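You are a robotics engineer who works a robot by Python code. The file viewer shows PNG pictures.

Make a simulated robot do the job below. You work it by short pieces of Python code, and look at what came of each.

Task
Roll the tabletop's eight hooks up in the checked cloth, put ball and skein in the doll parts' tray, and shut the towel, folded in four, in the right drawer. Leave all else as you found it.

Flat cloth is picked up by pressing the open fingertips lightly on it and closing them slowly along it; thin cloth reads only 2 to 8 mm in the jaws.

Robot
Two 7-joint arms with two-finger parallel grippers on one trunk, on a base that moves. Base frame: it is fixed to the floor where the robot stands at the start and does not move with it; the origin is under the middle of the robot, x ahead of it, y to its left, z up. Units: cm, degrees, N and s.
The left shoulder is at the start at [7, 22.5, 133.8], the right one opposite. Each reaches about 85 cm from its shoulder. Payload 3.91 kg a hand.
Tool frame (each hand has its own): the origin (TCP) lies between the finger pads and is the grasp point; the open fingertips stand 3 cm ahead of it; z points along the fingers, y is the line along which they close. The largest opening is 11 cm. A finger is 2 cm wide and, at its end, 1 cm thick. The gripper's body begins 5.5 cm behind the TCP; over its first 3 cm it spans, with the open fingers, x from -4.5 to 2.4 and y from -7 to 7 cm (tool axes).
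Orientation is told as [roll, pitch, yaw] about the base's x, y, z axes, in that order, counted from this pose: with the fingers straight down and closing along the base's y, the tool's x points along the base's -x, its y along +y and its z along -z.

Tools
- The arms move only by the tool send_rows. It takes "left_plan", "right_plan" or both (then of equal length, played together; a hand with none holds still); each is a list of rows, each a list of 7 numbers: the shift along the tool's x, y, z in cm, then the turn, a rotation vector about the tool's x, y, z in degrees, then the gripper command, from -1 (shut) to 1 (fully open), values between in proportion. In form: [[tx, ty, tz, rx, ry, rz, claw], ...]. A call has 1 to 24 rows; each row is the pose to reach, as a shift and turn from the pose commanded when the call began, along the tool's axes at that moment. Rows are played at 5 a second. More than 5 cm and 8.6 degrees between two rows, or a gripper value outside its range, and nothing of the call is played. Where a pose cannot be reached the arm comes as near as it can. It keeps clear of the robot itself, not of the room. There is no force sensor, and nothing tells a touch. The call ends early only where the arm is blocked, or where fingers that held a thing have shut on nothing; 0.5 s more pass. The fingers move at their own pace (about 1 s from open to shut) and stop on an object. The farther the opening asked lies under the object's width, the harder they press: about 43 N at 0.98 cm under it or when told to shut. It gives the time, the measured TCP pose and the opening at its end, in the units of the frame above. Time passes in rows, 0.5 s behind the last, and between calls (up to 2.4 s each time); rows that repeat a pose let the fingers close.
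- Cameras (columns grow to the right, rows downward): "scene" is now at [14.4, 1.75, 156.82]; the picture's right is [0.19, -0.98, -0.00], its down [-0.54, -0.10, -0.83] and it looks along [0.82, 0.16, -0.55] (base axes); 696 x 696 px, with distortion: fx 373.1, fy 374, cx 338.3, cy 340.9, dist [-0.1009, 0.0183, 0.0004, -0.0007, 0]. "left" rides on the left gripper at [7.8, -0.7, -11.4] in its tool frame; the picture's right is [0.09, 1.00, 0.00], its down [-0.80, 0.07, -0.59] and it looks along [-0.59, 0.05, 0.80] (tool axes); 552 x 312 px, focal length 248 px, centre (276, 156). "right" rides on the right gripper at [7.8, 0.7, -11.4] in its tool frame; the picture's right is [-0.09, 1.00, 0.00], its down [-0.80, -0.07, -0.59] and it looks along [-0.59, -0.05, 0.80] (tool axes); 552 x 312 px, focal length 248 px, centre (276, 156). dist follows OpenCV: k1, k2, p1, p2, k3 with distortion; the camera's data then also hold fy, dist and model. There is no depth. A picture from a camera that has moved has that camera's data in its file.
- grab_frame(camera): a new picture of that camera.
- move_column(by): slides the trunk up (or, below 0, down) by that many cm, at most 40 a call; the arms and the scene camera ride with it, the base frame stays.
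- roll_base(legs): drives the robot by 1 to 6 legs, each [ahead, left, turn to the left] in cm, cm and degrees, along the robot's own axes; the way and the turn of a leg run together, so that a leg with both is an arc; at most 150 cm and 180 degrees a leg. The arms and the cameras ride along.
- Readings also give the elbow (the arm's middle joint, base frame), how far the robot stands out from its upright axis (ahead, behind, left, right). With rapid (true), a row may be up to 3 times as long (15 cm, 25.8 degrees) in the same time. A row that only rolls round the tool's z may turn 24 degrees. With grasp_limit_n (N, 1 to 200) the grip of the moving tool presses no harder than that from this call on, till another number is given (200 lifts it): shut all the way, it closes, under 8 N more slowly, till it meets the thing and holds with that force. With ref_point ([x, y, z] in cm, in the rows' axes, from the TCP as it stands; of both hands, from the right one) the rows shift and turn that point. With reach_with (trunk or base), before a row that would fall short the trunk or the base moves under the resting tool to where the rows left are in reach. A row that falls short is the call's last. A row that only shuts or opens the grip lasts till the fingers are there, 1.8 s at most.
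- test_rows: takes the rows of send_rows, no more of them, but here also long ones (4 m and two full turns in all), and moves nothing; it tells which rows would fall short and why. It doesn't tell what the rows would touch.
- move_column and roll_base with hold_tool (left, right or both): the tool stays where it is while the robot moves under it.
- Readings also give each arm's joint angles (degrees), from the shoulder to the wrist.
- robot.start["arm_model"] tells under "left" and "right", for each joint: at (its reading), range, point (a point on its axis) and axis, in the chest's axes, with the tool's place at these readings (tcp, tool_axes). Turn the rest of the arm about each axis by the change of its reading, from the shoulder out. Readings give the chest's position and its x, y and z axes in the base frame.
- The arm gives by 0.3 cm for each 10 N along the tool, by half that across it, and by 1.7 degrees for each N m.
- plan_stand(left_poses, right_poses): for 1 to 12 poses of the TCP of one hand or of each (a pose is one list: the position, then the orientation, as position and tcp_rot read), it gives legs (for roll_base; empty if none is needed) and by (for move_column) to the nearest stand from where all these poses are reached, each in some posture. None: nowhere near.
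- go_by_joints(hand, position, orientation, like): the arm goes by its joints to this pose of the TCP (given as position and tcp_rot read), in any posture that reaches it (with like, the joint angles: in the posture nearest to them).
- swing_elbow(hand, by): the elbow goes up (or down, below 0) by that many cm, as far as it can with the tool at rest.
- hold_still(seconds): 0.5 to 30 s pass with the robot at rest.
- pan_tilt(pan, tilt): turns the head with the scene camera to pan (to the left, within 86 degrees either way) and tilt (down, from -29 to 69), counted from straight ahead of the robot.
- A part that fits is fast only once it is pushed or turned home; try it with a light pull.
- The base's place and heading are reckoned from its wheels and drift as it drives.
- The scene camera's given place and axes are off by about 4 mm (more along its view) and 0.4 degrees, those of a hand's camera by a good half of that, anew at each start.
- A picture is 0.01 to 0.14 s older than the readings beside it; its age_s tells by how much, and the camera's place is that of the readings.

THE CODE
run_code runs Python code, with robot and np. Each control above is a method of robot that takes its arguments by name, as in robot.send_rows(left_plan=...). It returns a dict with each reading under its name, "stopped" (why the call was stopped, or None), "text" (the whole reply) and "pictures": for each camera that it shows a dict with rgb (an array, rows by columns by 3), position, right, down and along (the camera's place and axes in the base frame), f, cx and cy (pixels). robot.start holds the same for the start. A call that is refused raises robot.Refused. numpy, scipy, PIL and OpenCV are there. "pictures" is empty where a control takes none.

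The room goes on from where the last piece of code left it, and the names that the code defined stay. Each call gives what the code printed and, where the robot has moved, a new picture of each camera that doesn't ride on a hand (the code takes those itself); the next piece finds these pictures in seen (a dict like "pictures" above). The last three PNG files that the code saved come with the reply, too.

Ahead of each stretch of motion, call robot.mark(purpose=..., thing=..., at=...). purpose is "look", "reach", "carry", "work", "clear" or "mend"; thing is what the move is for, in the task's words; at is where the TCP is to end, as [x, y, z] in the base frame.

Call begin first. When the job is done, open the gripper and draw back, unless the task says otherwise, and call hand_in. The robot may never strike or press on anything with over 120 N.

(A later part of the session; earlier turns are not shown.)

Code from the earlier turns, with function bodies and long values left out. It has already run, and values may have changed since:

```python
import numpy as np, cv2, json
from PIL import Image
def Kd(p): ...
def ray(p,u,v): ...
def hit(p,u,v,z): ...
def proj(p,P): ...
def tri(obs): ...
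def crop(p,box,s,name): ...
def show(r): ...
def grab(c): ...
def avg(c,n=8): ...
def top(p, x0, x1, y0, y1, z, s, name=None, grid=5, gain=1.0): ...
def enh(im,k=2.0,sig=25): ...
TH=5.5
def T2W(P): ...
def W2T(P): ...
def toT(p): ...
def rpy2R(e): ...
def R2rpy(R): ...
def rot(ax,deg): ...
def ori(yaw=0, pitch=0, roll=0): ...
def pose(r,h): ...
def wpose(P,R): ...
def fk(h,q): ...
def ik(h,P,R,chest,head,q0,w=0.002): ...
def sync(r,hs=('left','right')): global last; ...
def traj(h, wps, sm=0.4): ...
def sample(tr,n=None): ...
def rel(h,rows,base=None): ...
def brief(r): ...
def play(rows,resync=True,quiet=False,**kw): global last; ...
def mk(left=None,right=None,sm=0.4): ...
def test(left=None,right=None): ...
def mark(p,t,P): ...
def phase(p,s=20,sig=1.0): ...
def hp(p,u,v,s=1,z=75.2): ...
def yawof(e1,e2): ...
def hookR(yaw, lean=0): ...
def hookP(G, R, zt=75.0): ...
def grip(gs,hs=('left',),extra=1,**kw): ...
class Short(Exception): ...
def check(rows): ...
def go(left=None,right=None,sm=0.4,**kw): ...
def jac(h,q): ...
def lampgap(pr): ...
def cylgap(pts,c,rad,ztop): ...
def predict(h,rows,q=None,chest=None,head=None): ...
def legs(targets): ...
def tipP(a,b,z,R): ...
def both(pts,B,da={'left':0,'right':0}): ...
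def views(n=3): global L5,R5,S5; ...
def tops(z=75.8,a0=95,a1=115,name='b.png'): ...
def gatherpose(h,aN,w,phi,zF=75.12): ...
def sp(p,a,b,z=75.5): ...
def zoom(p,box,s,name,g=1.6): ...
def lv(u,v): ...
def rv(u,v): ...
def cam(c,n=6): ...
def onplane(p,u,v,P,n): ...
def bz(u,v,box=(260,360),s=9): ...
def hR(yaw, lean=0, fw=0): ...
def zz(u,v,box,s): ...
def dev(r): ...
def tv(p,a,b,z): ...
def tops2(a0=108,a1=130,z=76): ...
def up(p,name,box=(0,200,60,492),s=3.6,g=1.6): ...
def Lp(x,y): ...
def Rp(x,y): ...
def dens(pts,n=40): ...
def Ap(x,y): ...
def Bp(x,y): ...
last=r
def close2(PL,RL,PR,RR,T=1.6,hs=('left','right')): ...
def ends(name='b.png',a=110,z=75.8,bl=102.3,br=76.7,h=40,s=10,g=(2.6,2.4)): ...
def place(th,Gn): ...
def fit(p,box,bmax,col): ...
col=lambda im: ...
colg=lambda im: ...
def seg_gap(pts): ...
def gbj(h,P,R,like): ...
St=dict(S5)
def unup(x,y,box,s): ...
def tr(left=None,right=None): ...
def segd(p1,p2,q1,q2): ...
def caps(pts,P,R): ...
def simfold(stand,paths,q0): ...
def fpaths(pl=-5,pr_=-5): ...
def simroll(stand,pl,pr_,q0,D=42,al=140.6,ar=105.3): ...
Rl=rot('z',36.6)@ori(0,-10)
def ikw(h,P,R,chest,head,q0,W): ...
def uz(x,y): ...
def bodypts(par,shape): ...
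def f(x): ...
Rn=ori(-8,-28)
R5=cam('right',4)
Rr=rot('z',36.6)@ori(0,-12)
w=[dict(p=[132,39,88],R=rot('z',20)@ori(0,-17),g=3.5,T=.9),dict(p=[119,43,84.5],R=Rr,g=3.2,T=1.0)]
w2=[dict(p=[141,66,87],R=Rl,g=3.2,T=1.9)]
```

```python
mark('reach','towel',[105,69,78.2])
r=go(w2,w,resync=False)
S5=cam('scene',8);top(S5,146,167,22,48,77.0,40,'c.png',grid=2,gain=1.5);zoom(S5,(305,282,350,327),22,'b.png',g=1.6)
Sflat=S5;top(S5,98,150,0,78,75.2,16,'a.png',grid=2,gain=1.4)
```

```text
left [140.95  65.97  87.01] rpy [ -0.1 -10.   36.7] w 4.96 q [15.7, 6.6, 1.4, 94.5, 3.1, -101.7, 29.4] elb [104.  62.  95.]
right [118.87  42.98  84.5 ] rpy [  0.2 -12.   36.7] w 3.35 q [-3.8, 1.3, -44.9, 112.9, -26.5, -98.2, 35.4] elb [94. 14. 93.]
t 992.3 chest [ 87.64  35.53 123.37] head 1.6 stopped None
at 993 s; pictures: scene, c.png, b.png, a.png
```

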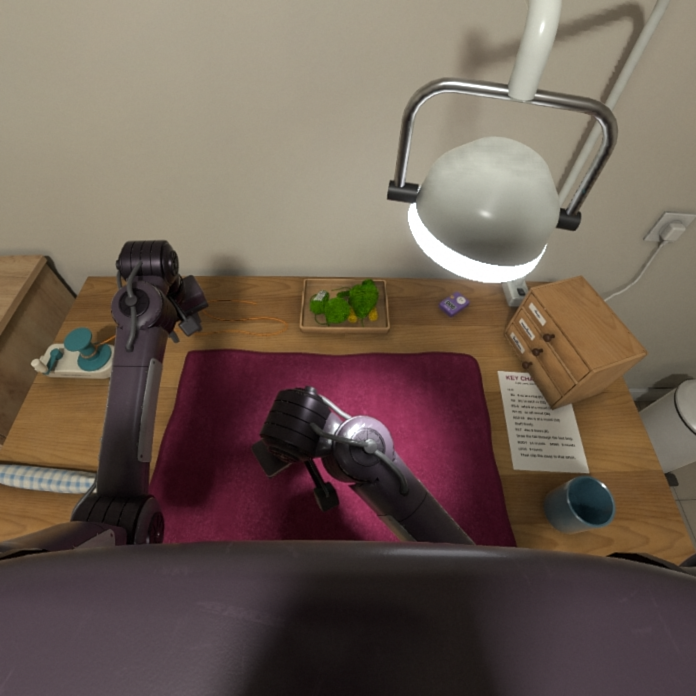

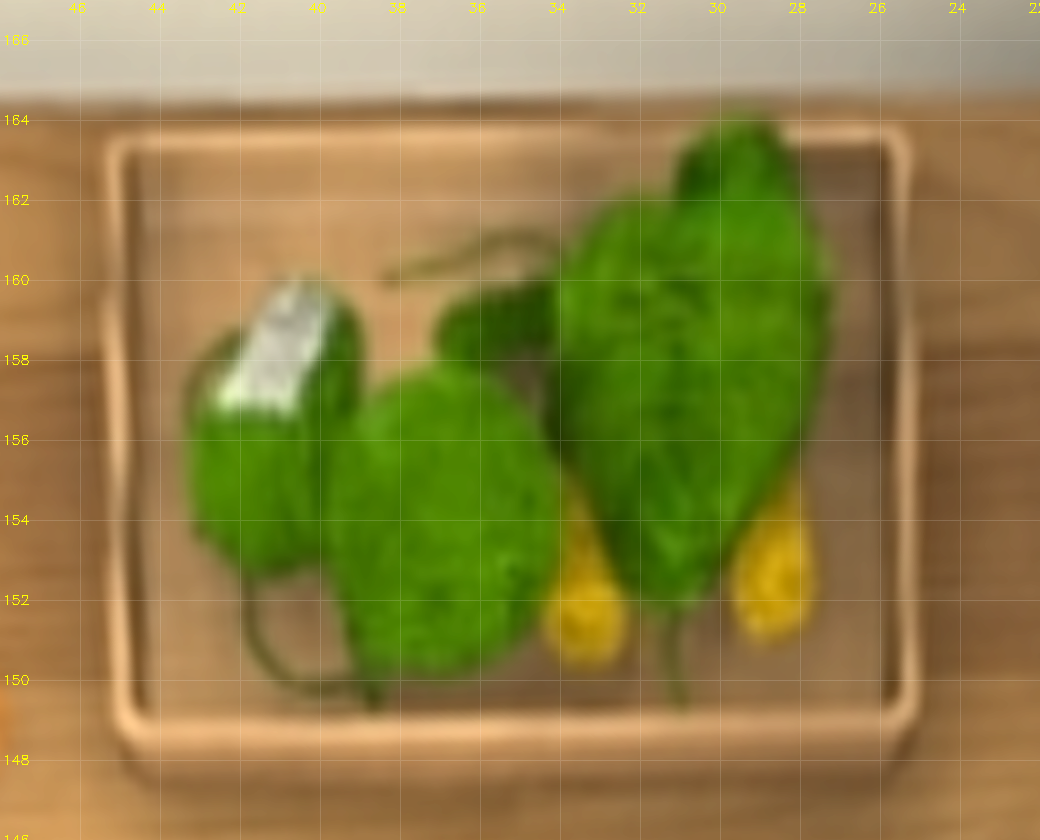

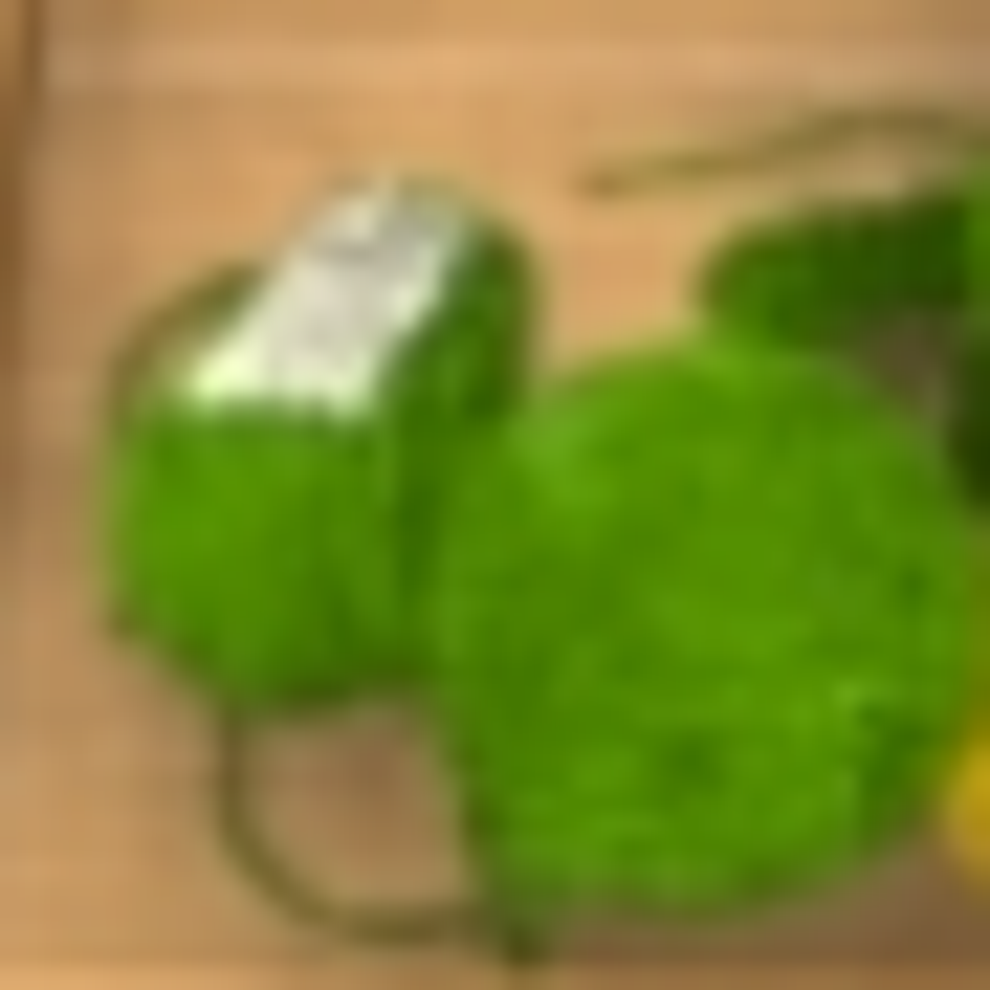

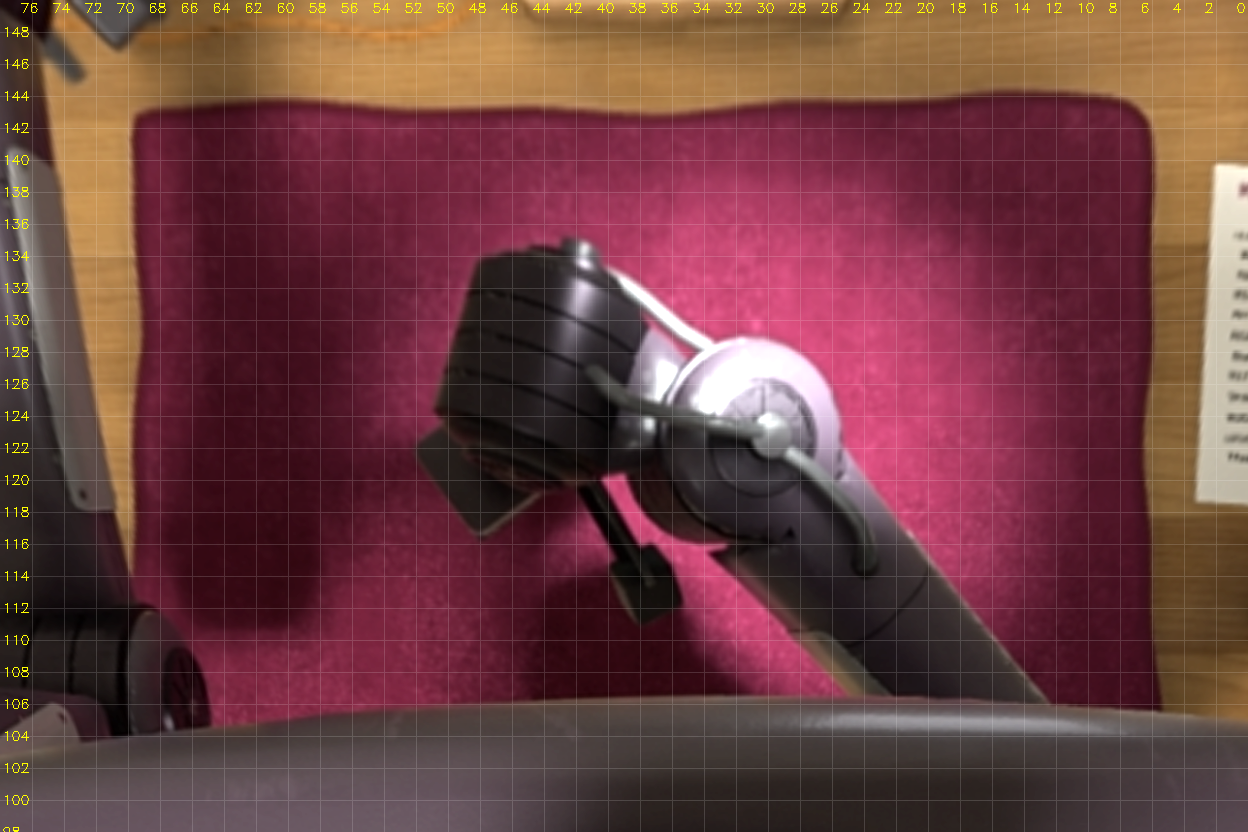

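```python
r=robot.roll_base(legs=legs([(75.5,74.5,-35)]));sync(r);brief(r)
r=robot.move_column(by=5);sync(r);brief(r)
r=robot.pan_tilt(pan=15,tilt=52);sync(r)
L5=cam('left',3);R5=cam('right',3);S5=cam('scene',6)
up(L5,'a.png',box=(0,220,100,452),s=3.,g=1.5);up(R5,'b.png',box=(0,220,100,452),s=3.,g=1.5)
top(S5,94,150,0,82,75.2,15,'c.png',grid=2,gain=1.4)
```

```text
left [137.5  67.5  87. ] rpy [ 0.  -9.8  0.5] w 3.16 q [15.9, 6.6, 1.6, 94.2, 3.1, -101.9, 29.3] elb [105.  86.  95.]
right [106.11  61.87  84.55] rpy [  0.1 -11.9   0.5] w 3.35 q [-3.7, 1.2, -44.9, 112.8, -26.5, -98.3, 35.4] elb [69. 53. 93.]
t 995.9 chest [ 76.44  74.36 123.37] head -34.5 stopped None
left [137.51  67.48  91.93] rpy [ 0.  -9.8  0.5] w 3.16 q [15.9, 6.6, 1.6, 94.2, 3.1, -101.9, 29.3] elb [105.  86. 100.]
right [106.13  61.83  89.47] rpy [  0.1 -11.9   0.4] w 3.35 q [-3.6, 1.3, -45.0, 112.8, -26.0, -98.2, 35.1] elb [69. 53. 98.]
t 997.1 chest [ 76.47  74.3  128.33] head -34.5 stopped None
at 998 s; pictures: scene, a.png, b.png, c.png
```

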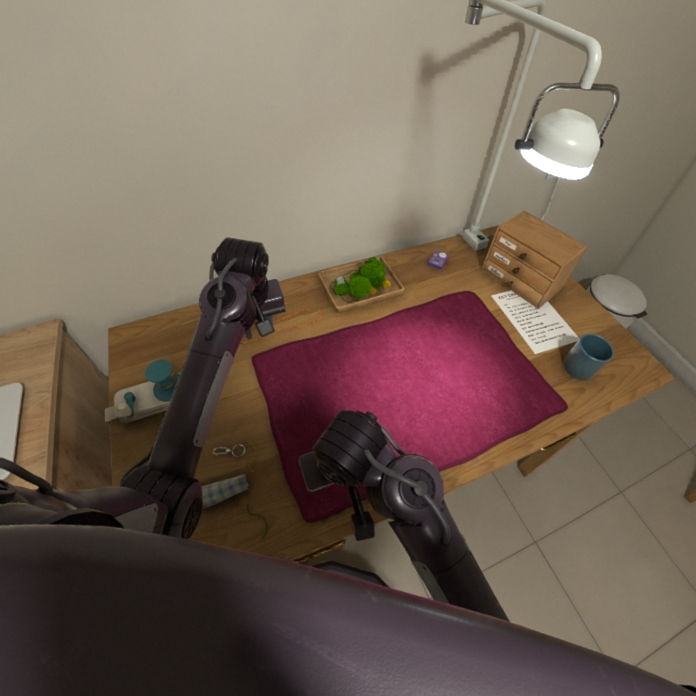

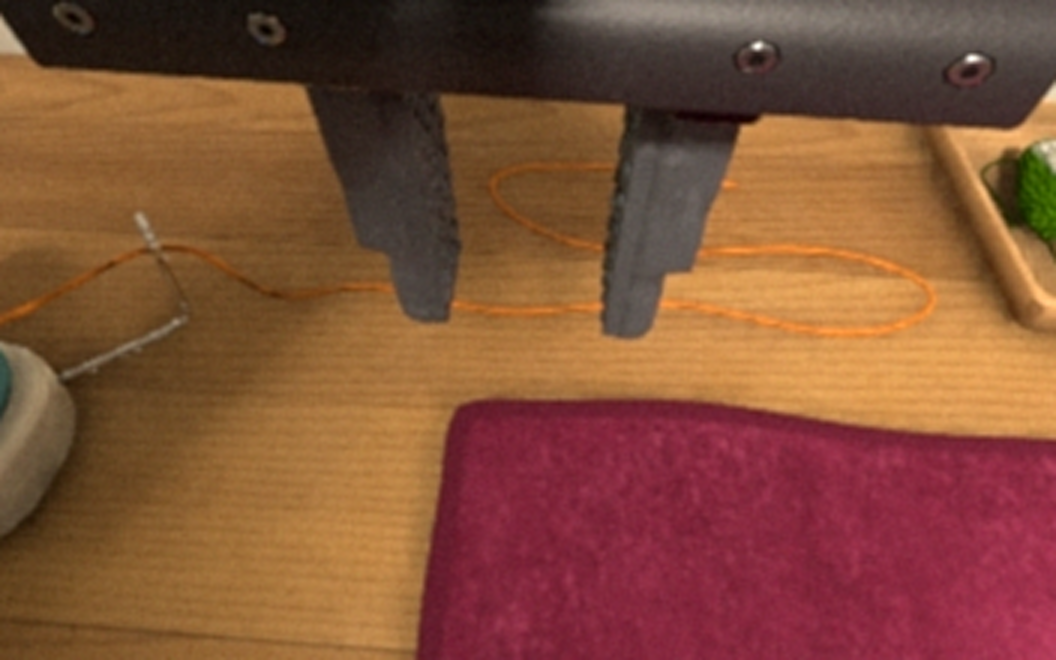

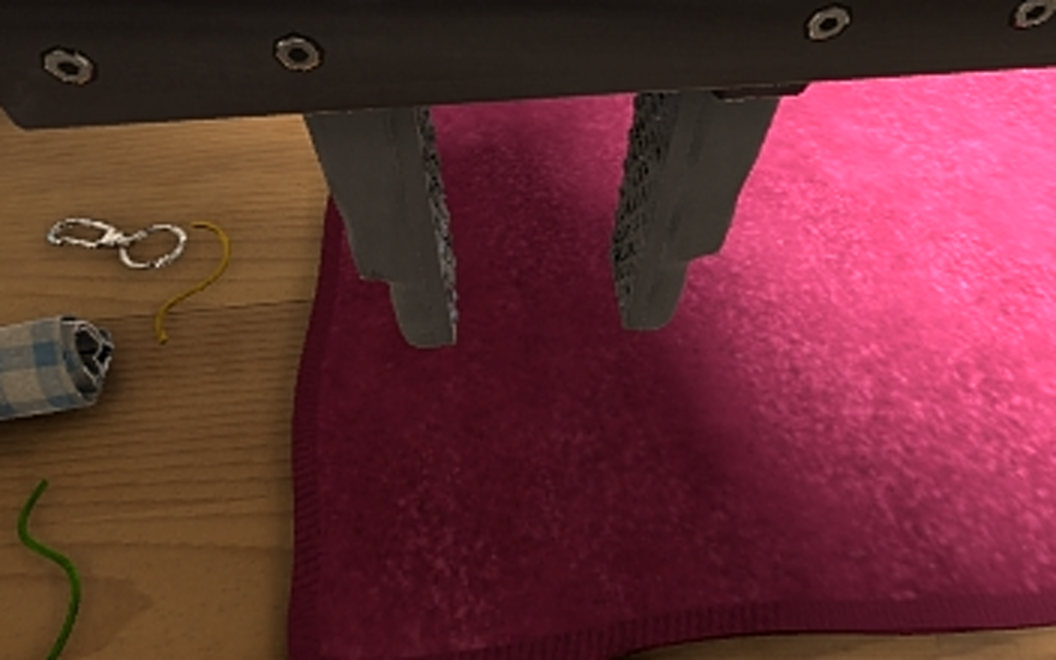

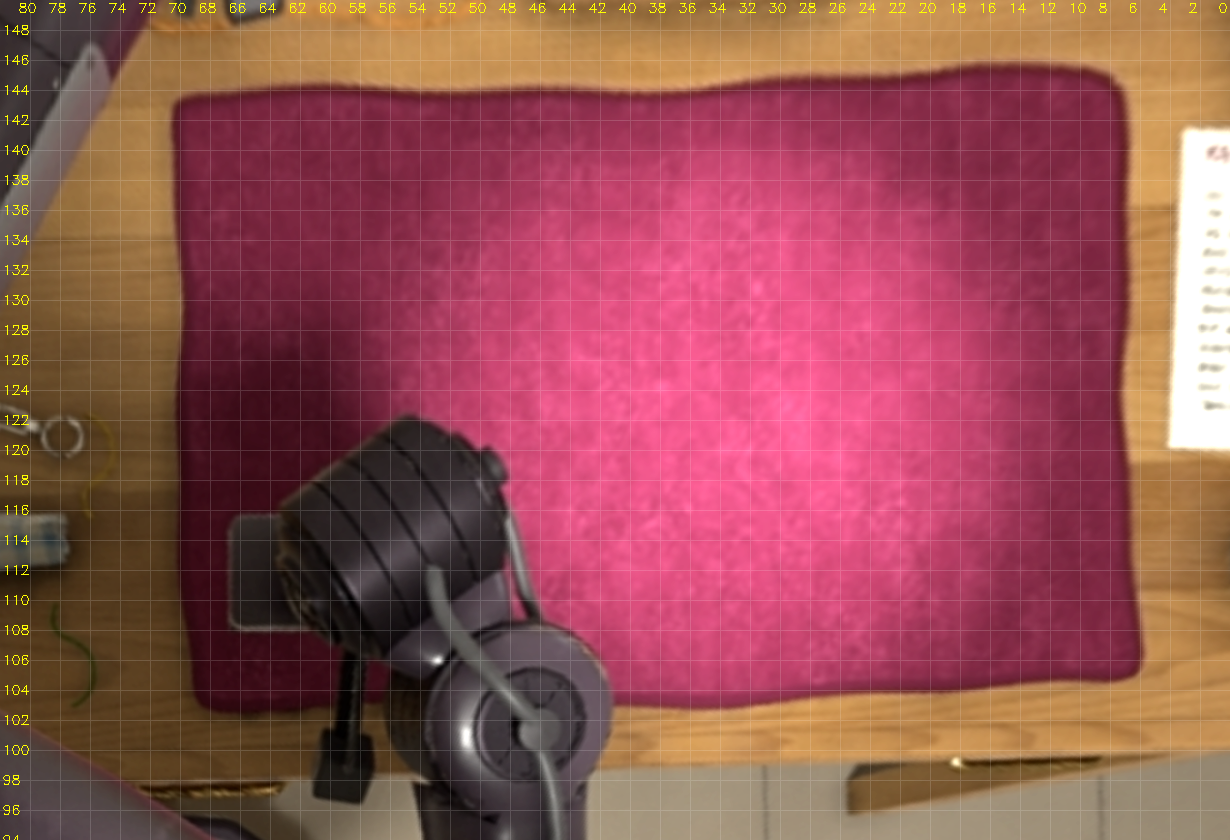

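```python
Sflat=S5
A=top(L5,134,148,62,76,75.2,40,None,grid=2,gain=1.6);B=top(R5,99,113,62,76,75.2,40,None,grid=2,gain=2.2)
Image.fromarray(np.hstack([A,B])).save('a.png')
Rf=ori(0,-5)
def pair(pts,A_,B_,R=None):
    out={}
    for h in A_:
        out[h]=[]
        for q in pts:
            Rq=ori(q.get('yaw',0),q.get('pit',-5),q.get('ro',0));w=dict(p=tipP(A_[h]+q.get('da',0),B_[h]+q['db'],q['z'],Rq),R=Rq,T=q.get('T',.4))
            if 'g' in q:w['g']=q['g']
            out[h].append(w)
    return out['left'],out['right']
A_={'left':140.9,'right':105.2};B_={'left':69.0,'right':67.8}
tr(*pair([dict(db=0,z=80,g=3.6,T=1.),dict(db=0,z=75.15,T=.8),dict(db=-2,z=79),dict(db=-6,z=84),dict(db=-10,z=88),dict(db=-14,z=83),dict(db=-20,z=76.5,ro=-8,T=.8)],A_,B_))
```

```text
right hand would fall short: row 15, 16, 17, 18 (row 15: the arm would meet the robot's body; short by 0.7 cm and 0.0 degrees; another posture of the arm reaches the last pose; with reach_with the robot looks for a place from which the rows are in reach) left 30.1 [48.0, -6.0, 1.0, 25.0, 3.0, -65.0, 35.0] elb [112.0, 73.0, 110.0] wr [139.0, 52.0, 98.0] right 29.7 [0.0, 11.0, -34.0, 99.0, -28.0, -88.0, 28.0] elb [68.0, 47.0, 99.0] wr [103.0, 51.0, 98.0]
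at 998 s; pictures: scene, a.png
```

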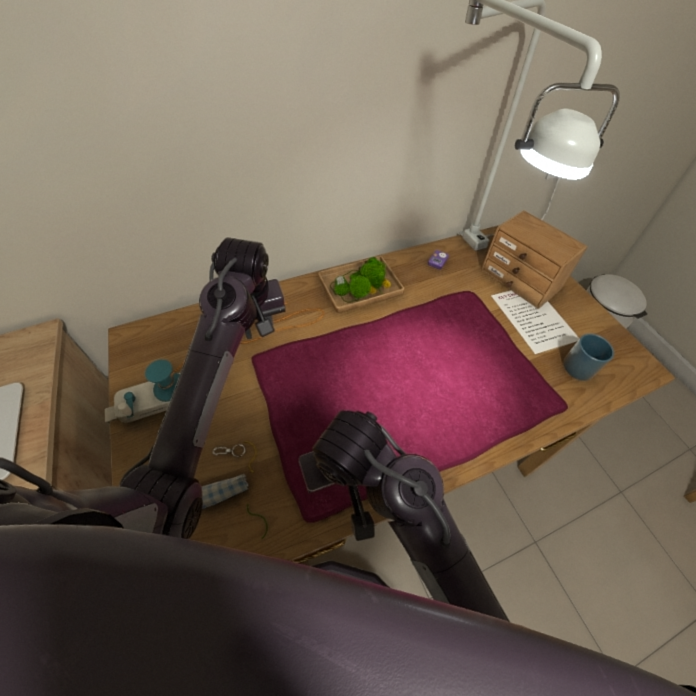

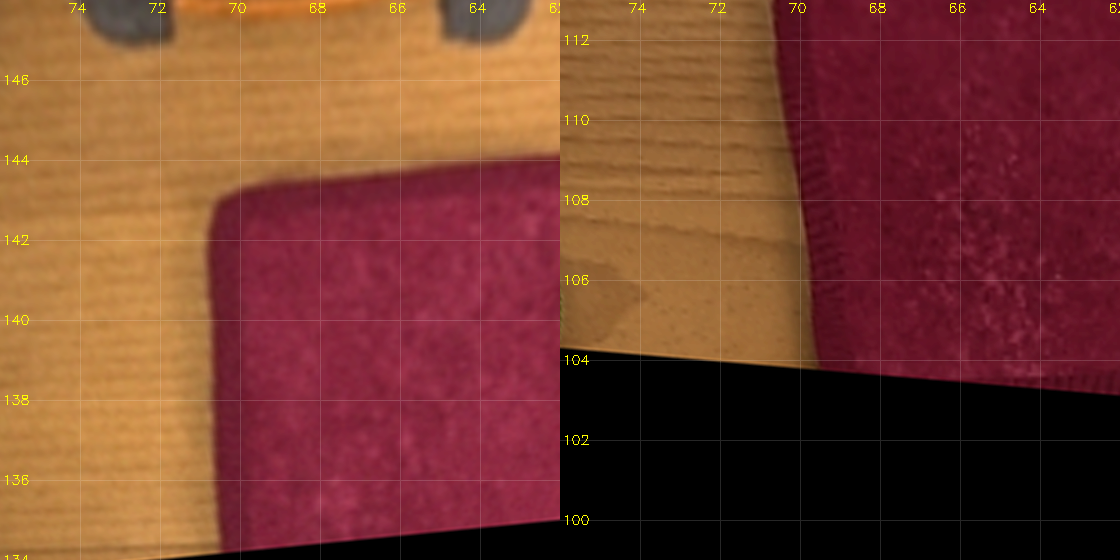

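```python
def pair(pts,A_,B_):
    out={}
    for h in A_:
        out[h]=[]
        for q in pts:
            k=h[0];G=lambda n,d:q.get(n+k,q.get(n,d))
            Rq=ori(G('yaw',0),G('pit',-5),G('ro',0));w=dict(p=tipP(A_[h]+G('da',0),B_[h]+G('db',0),G('z',0),Rq),R=Rq,T=q.get('T',.4))
            if 'g' in q:w['g']=q['g']
            out[h].append(w)
    return out['left'],out['right']
A_={'left':140.9,'right':105.2};B_={'left':69.4,'right':68.3}
for ror in(-6,-12,-20):
    tr(*pair([dict(db=0,z=80,g=3.6,T=1.),dict(db=0,z=75.15,T=.8),dict(db=-2,z=79,ror=ror/3),dict(db=-6,z=84,ror=ror*2/3),dict(db=-10,z=88,ror=ror),dict(db=-14,z=83,ror=ror),dict(db=-20,z=76.5,ror=ror,rol=-3,pitl=-8,T=.8)],A_,B_))
```

```text
ok left 29.5 [49.0, -6.0, -6.0, 24.0, 5.0, -66.0, 38.0] elb [112.0, 73.0, 110.0] wr [138.0, 51.0, 98.0] right 30.5 [-1.0, 9.0, -32.0, 99.0, -29.0, -88.0, 26.0] elb [68.0, 49.0, 99.0] wr [103.0, 51.0, 98.0]
ok left 29.5 [49.0, -6.0, -6.0, 24.0, 5.0, -66.0, 38.0] elb [112.0, 73.0, 110.0] wr [138.0, 51.0, 98.0] right 31.2 [4.0, 14.0, -42.0, 99.0, -27.0, -89.0, 34.0] elb [69.0, 45.0, 99.0] wr [103.0, 53.0, 98.0]
ok left 29.5 [49.0, -6.0, -6.0, 24.0, 5.0, -66.0, 38.0] elb [112.0, 73.0, 110.0] wr [138.0, 51.0, 98.0] right 32.2 [12.0, 17.0, -54.0, 97.0, -25.0, -92.0, 43.0] elb [71.0, 42.0, 100.0] wr [103.0, 56.0, 97.0]
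at 998 s; pictures: scene
```

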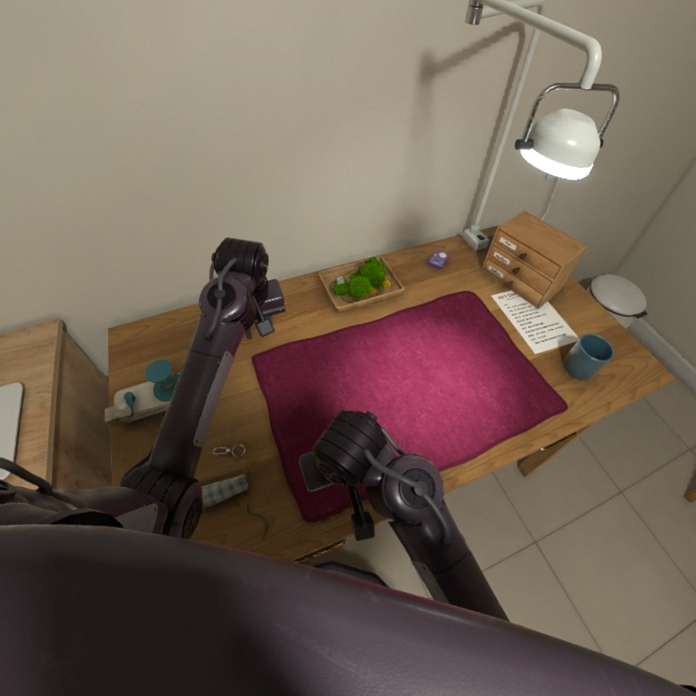

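```python
mark('reach','towel',[140.6,69.4,78.15])
r=go(*pair([dict(db=0,z=79,g=3.8,T=1.1),dict(db=0,z=76.2,g=3.8,T=.6)],A_,B_),resync=False,grasp_limit_n=40)
def hv(n=3,box=(0,200,150,402),s=3.4,gl=1.8,gr=2.2):
    global L5,R5
    L5=cam('left',n);R5=cam('right',n);ims=[]
    for p,g in((L5,gl),(R5,gr)):
        ims.append(cv2.resize(np.clip(p['rgb'][box[0]:box[1],box[2]:box[3]][::-1,::-1]*g,0,255).astype(np.uint8),None,fx=s,fy=s,interpolation=cv2.INTER_CUBIC))
    Image.fromarray(np.hstack(ims)).save('a.png')
hv()
A=top(L5,134,148,62,76,75.2,40,None,grid=2,gain=1.8);B=top(R5,99,113,62,76,75.2,40,None,grid=2,gain=2.4)
Image.fromarray(np.hstack([A,B])).save('b.png')
```

```text
left [140.64  69.35  79.21] rpy [-0.1 -5.1  0.1] w 3.75 q [19.5, 5.0, 8.2, 69.2, 1.4, -84.3, 24.1] elb [106.  85. 101.]
right [104.94  68.26  79.18] rpy [ 0.  -5.2 -0.1] w 3.75 q [2.5, 1.4, -58.8, 93.0, -20.8, -88.2, 45.1] elb [72. 51. 98.]
t 1000.8 chest [ 76.49  74.32 128.33] head -34.5 stopped None
at 1001 s; pictures: scene, a.png, b.png
```

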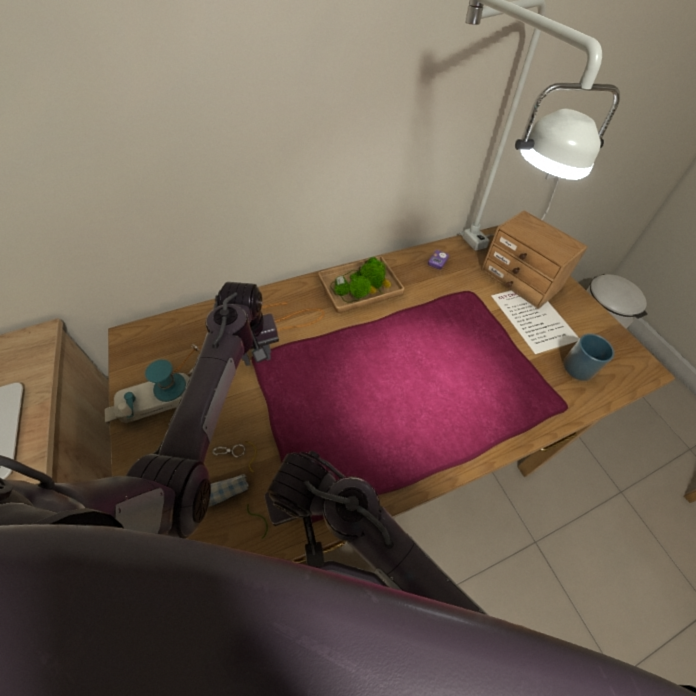

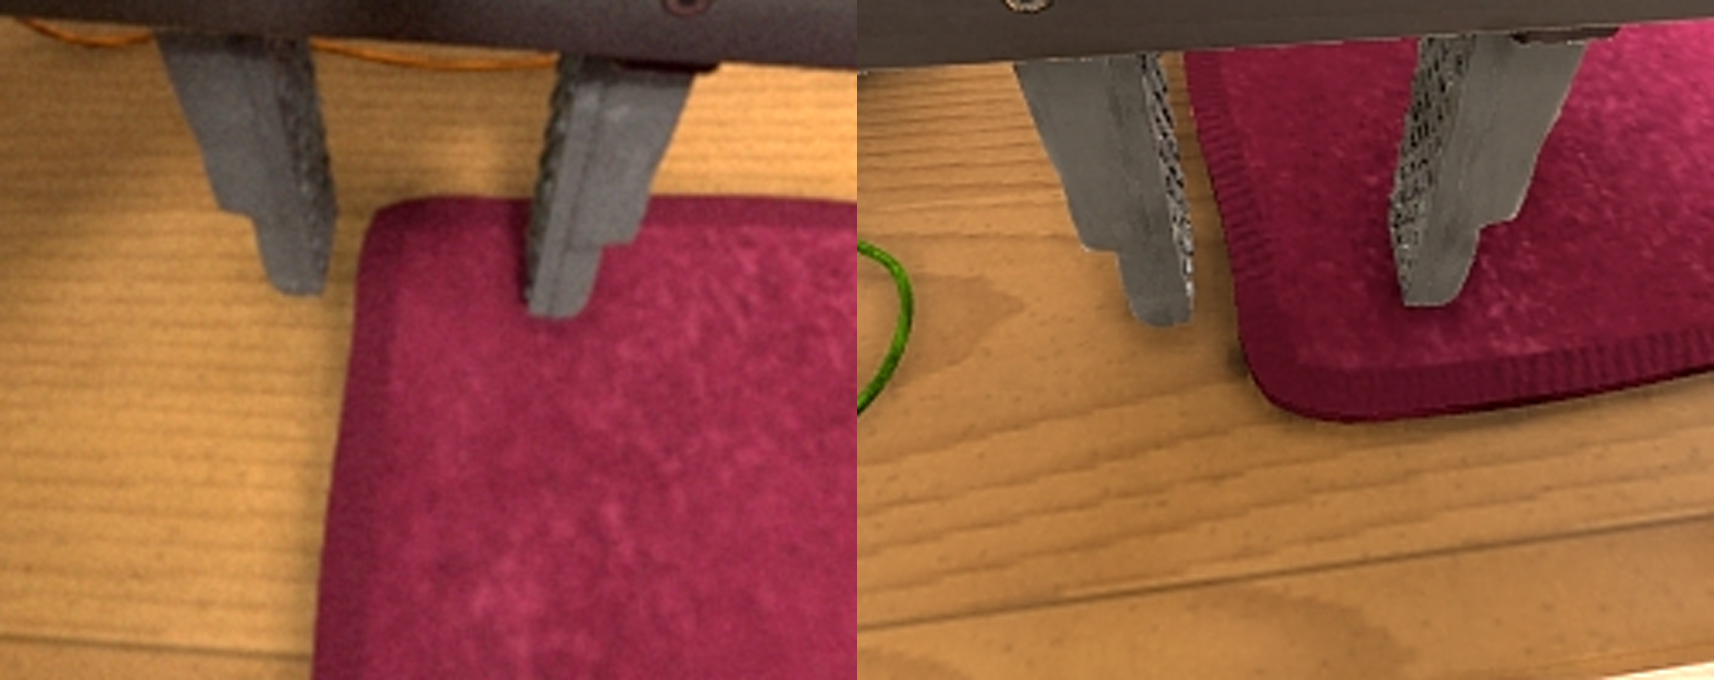

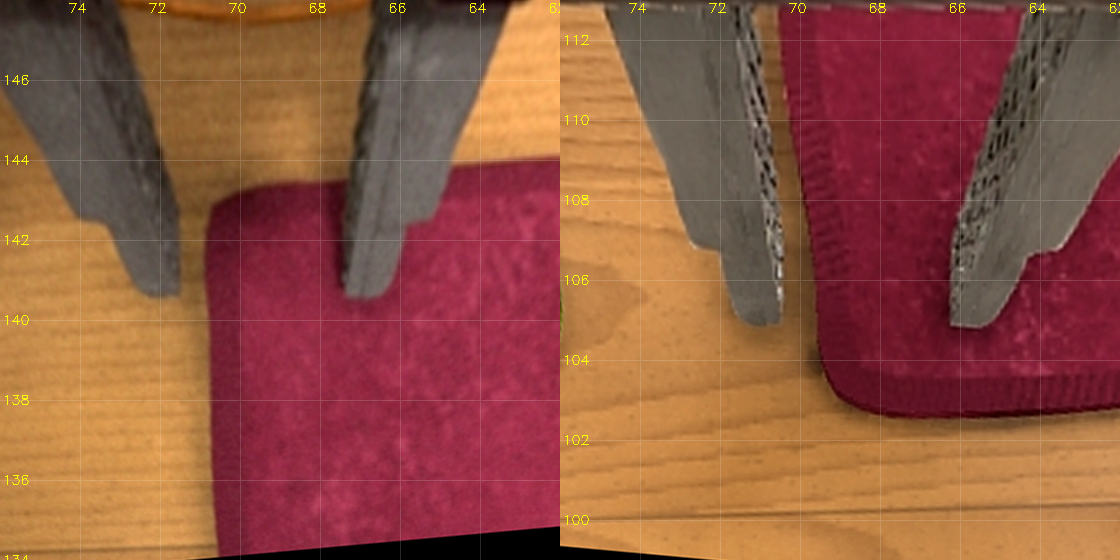

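```python
r=go(*pair([dict(db=0,z=75.15,g=3.8,T=.6)],A_,B_),resync=False,quiet=True)
r=grip([1.8,0],('left','right'),0)
hv()
```

```text
left [140.65  69.33  78.29] rpy [-0.2 -5.   0.1] w 0.78 q [19.8, 5.0, 8.3, 67.3, 1.3, -82.8, 24.0] elb [106.  85. 101.]
right [104.95  68.33  78.27] rpy [-0.3 -5.  -0. ] w 0.74 q [3.4, 1.4, -59.8, 91.2, -20.2, -87.0, 45.5] elb [72. 51. 98.]
t 1008.1 chest [ 76.42  74.31 128.33] head -34.5 stopped None
at 1008 s; pictures: scene, a.png
```

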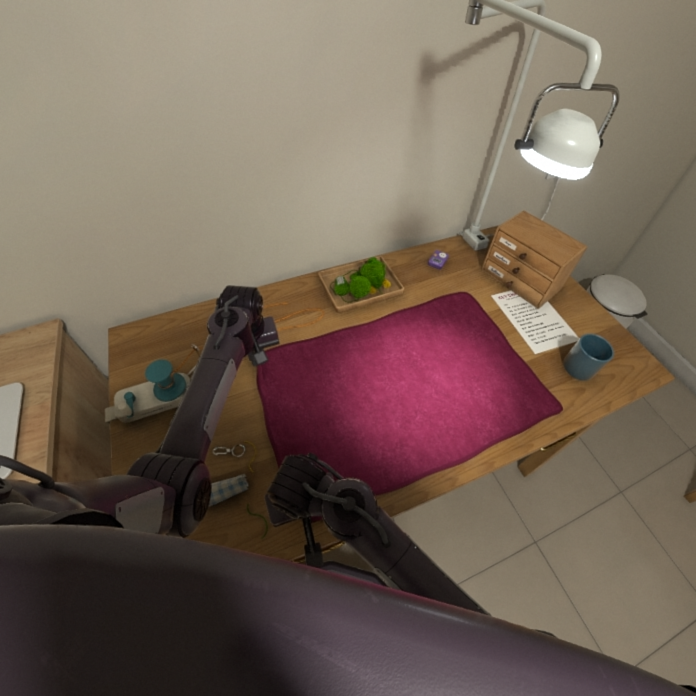

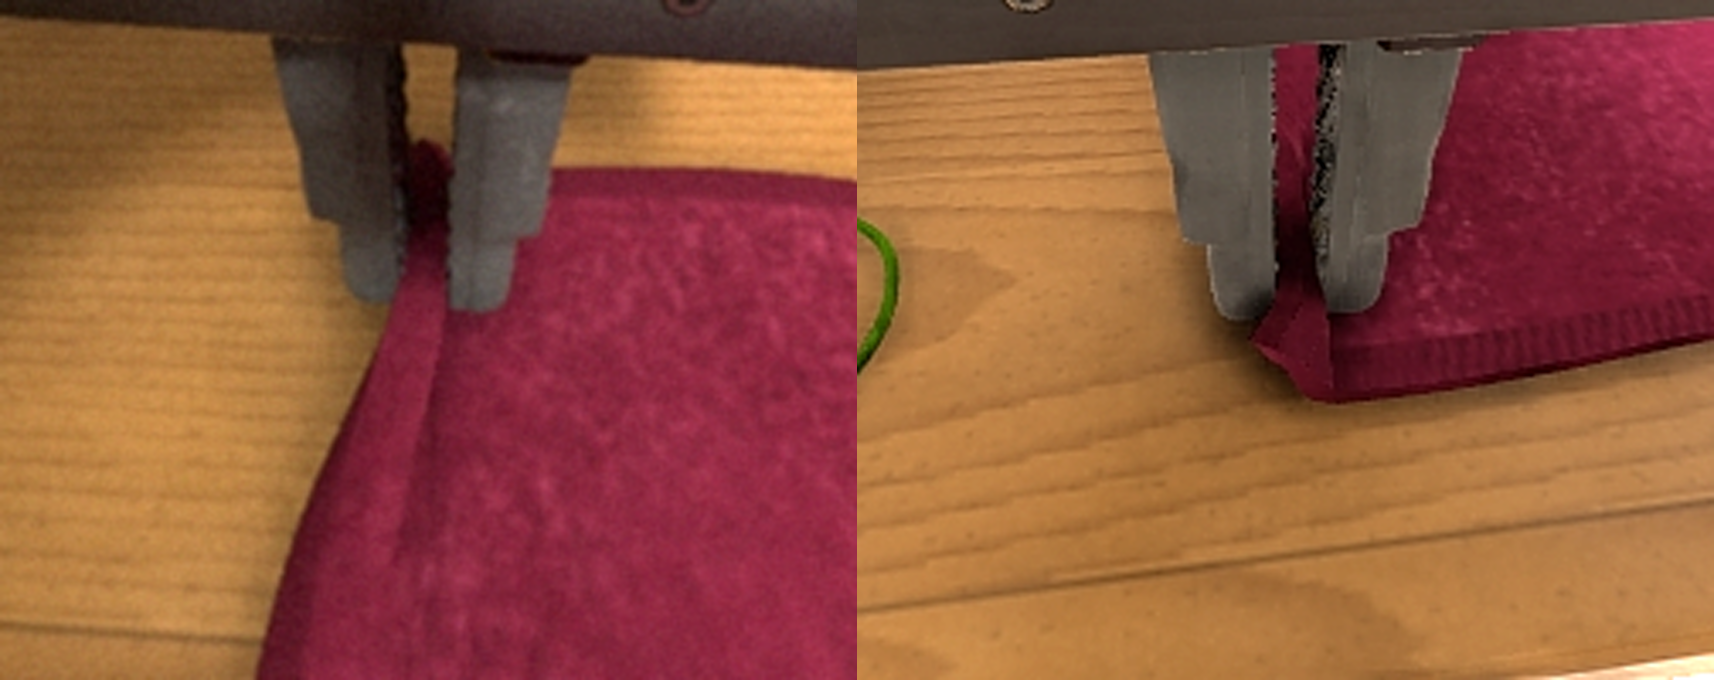

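```python
mark('work','towel',[141,9,79.5])
r=go(*pair([dict(db=-2,z=79,ror=-3,g=0,T=.6),dict(db=-6.5,z=84.5,ror=-7,T=.6),dict(db=-12,z=90,ror=-12,T=.7)],A_,B_),resync=False)
hv(box=(0,220,100,452),s=2.4)
S5=cam('scene',4);top(S5,94,150,0,82,75.2,15,'c.png',grid=2,gain=1.4)
```

```text
left [140.64  57.32  93.03] rpy [ 0.  -5.   0.1] w 0.78 q [34.8, 1.8, -4.8, 70.5, 5.8, -100.9, 32.3] elb [110.  79. 105.]
right [104.97  56.93  92.94] rpy [-12.1  -4.9   1.1] w 0.71 q [92.7, -1.1, -110.4, 108.7, -80.1, -12.2, 164.9] elb [ 95.  37. 129.]
t 1013.0 chest [ 76.6   74.19 128.25] head -34.5 stopped None
at 1014 s; pictures: scene, a.png, c.png
```

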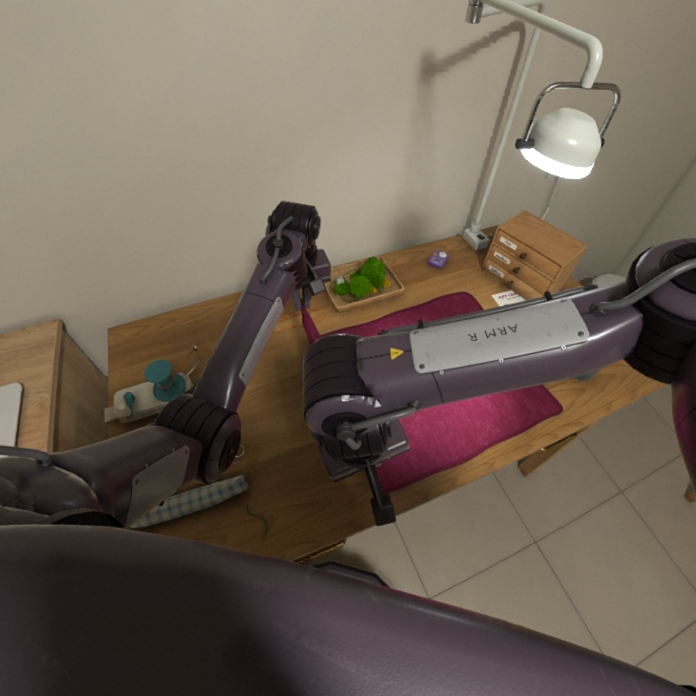

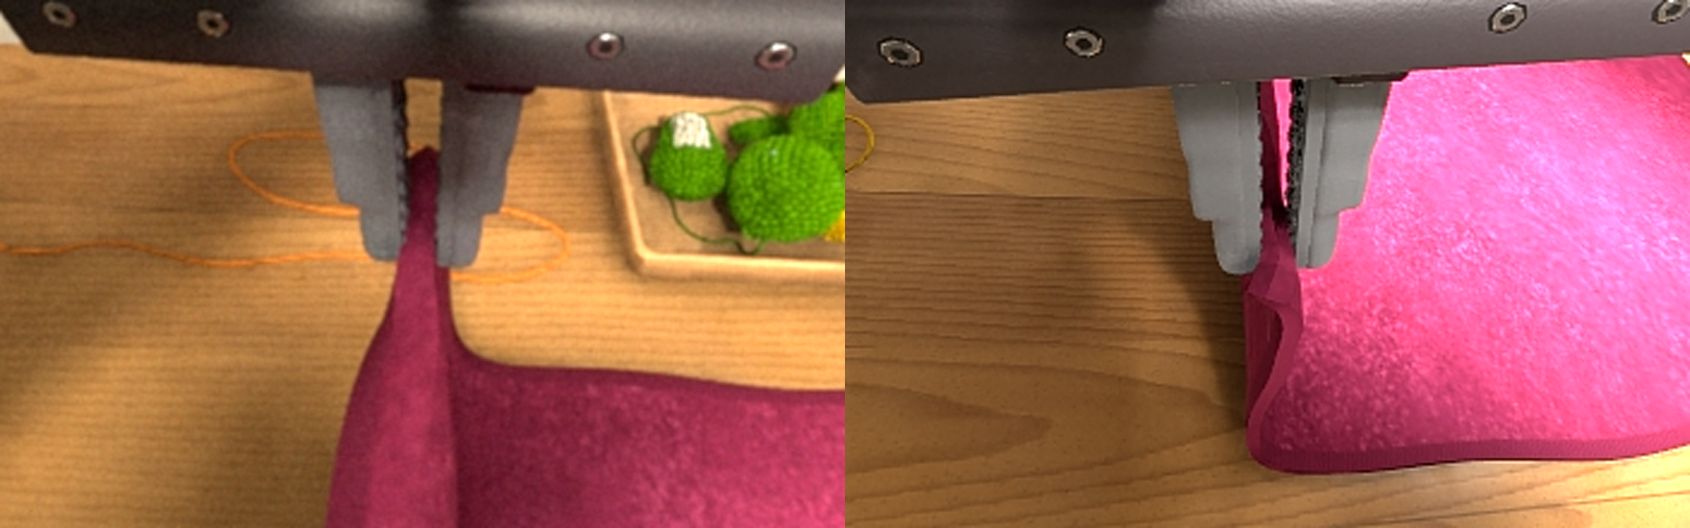

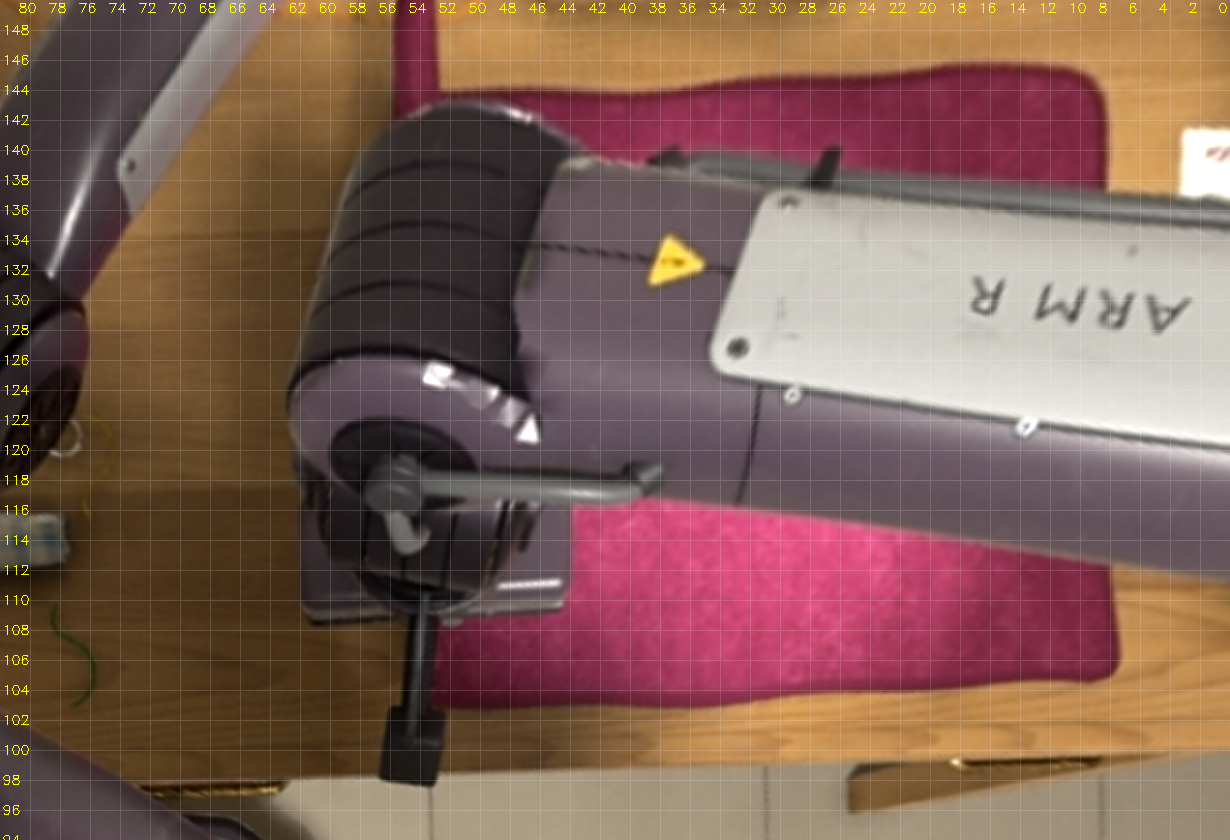

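```python
x=W2T(list(last['robot x, y, heading'][:2])+[0]);hd=last['robot x, y, heading'][2]-TH;print(x,hd)
# lamp position in the present odometry frame
for u,v in[(561,143)]:
    d=ray(S5,u,v);o=S5['position'];t=(130-o[2])/d[2];print('lamp',o+d*t, tri([(S5,561,143),(Sflat if False else St,484,203)]))
r=robot.roll_base(legs=legs([(x[0]+1.1,x[1]-38,hd)]));sync(r);brief(r)
hv(box=(0,220,100,452),s=2.4)
S5=cam('scene',4);top(S5,94,150,-12,60,75.2,15,'c.png',grid=2,gain=1.4)
```

```text
[76.03 74.51  0.  ] -34.5
lamp [119.74  27.98 130.  ] (array([121.48,  25.59, 128.66]), [0.3065517921471606, 0.3065517921471552])
left [141.77  18.69  93.  ] rpy [-0.1 -5.1 -0.2] w 0.78 q [34.7, 1.8, -4.7, 70.6, 5.7, -100.8, 32.2] elb [112.  40. 105.]
right [106.07  18.4   92.92] rpy [-12.   -4.8   0.8] w 0.71 q [92.6, -1.0, -110.4, 108.7, -80.2, -12.2, 164.9] elb [ 96.  -2. 129.]
t 1016.4 chest [ 77.8   35.79 128.26] head -35.1 stopped None
at 1016 s; pictures: scene, a.png, c.png
```

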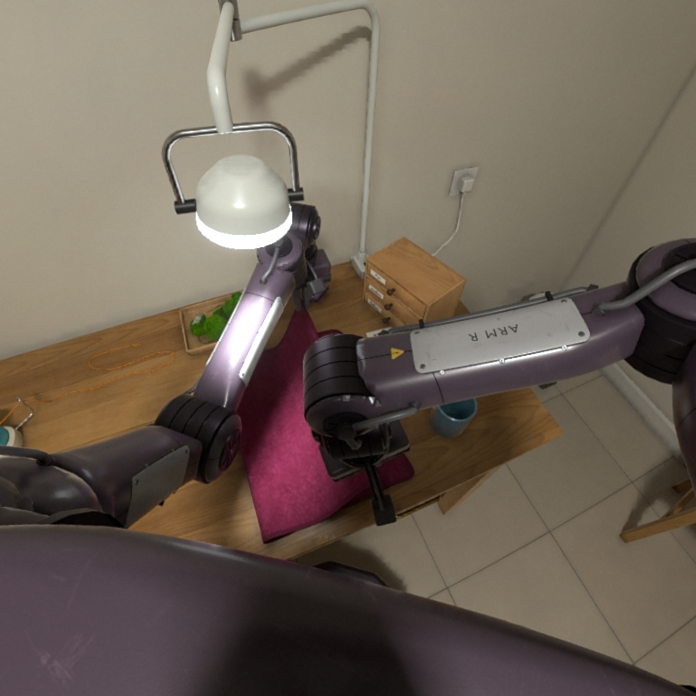

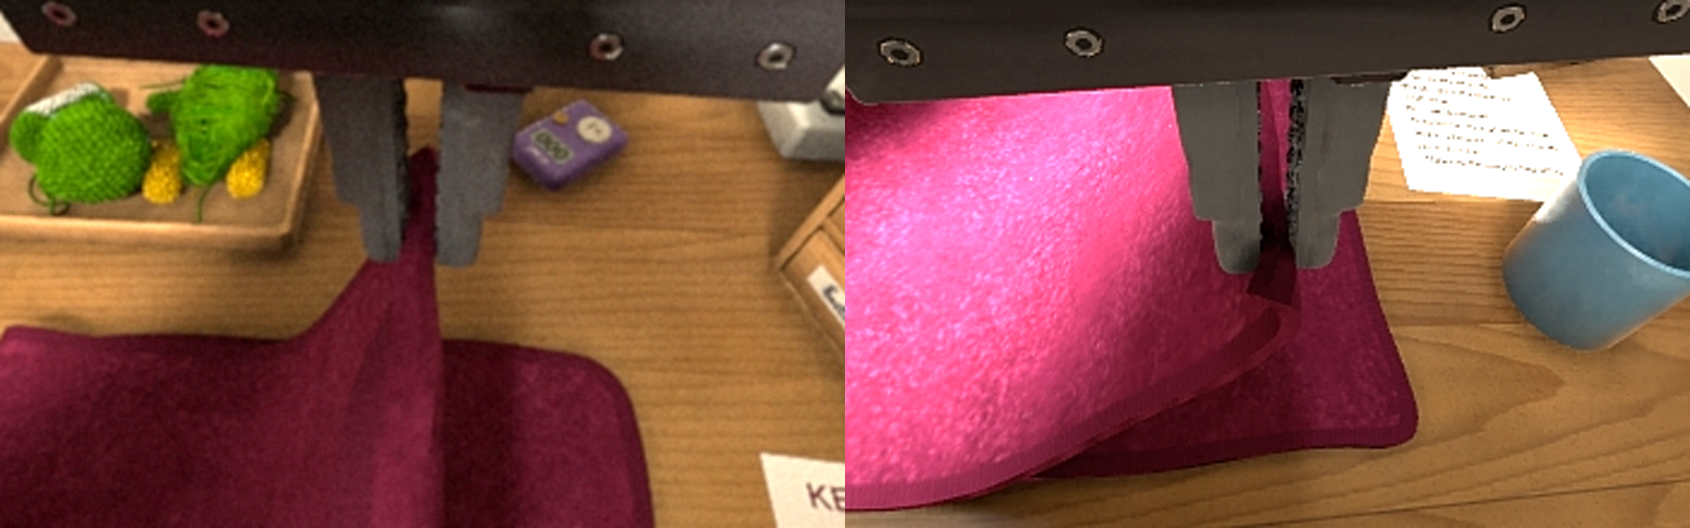

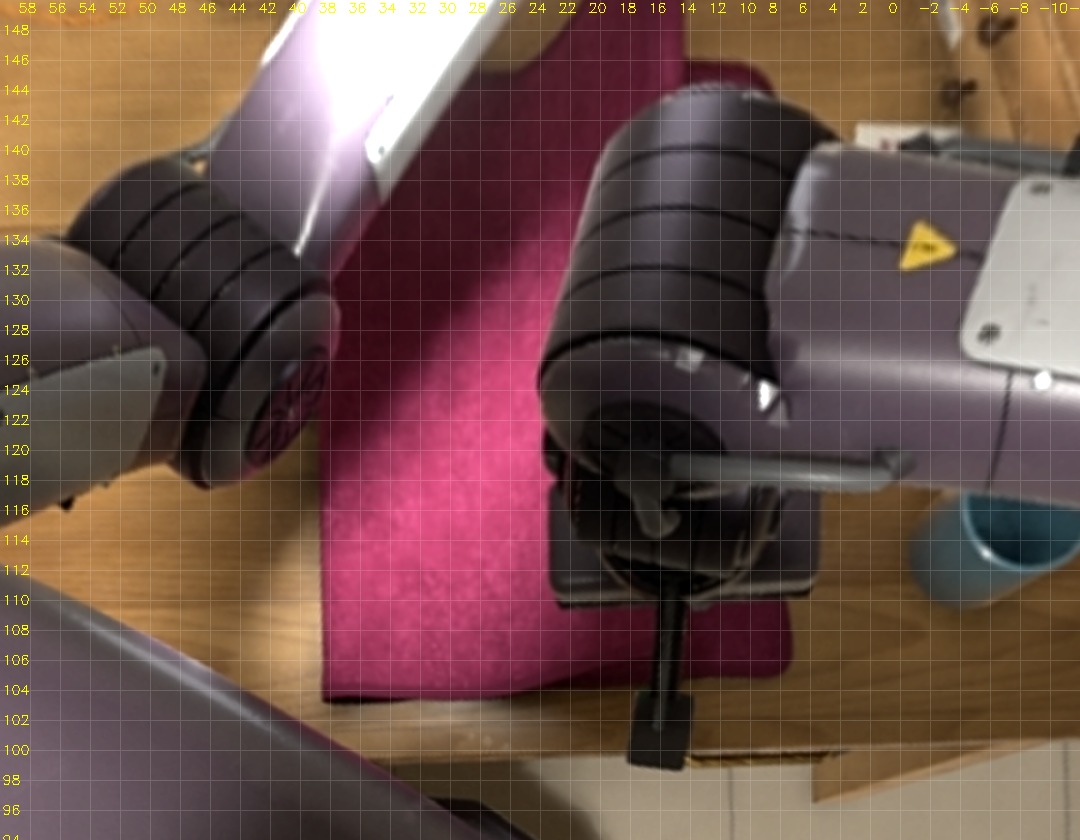

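```python
A=top(L5,132,150,0,42,75.3,28,None,grid=2,gain=1.8);B=top(R5,98,116,0,42,75.3,28,None,grid=2,gain=1.3)
Image.fromarray(np.vstack([A,B])).save('b.png')
A_={'left':142.6,'right':107.0};B_={'left':11.3,'right':10.3}
pts=[dict(db=4.5,z=85,da=-.3,ror=-10,T=.7),dict(db=1.8,z=80.5,ror=-6,rol=-2,pitl=-8,T=.7),dict(db=0,z=76.6,ror=-4,rol=-3,pitl=-10,T=.8)]
tr(*pair(pts,A_,B_))
```

```text
ok left 10.0 [45.0, -5.0, -8.0, 31.0, 7.0, -67.0, 38.0] elb [113.0, 35.0, 109.0] wr [139.0, 12.0, 98.0] right 5.9 [81.0, 12.0, -125.0, 95.0, -54.0, -18.0, 136.0] elb [91.0, -7.0, 123.0] wr [105.0, 12.0, 98.0]
at 1016 s; pictures: scene, b.png
```

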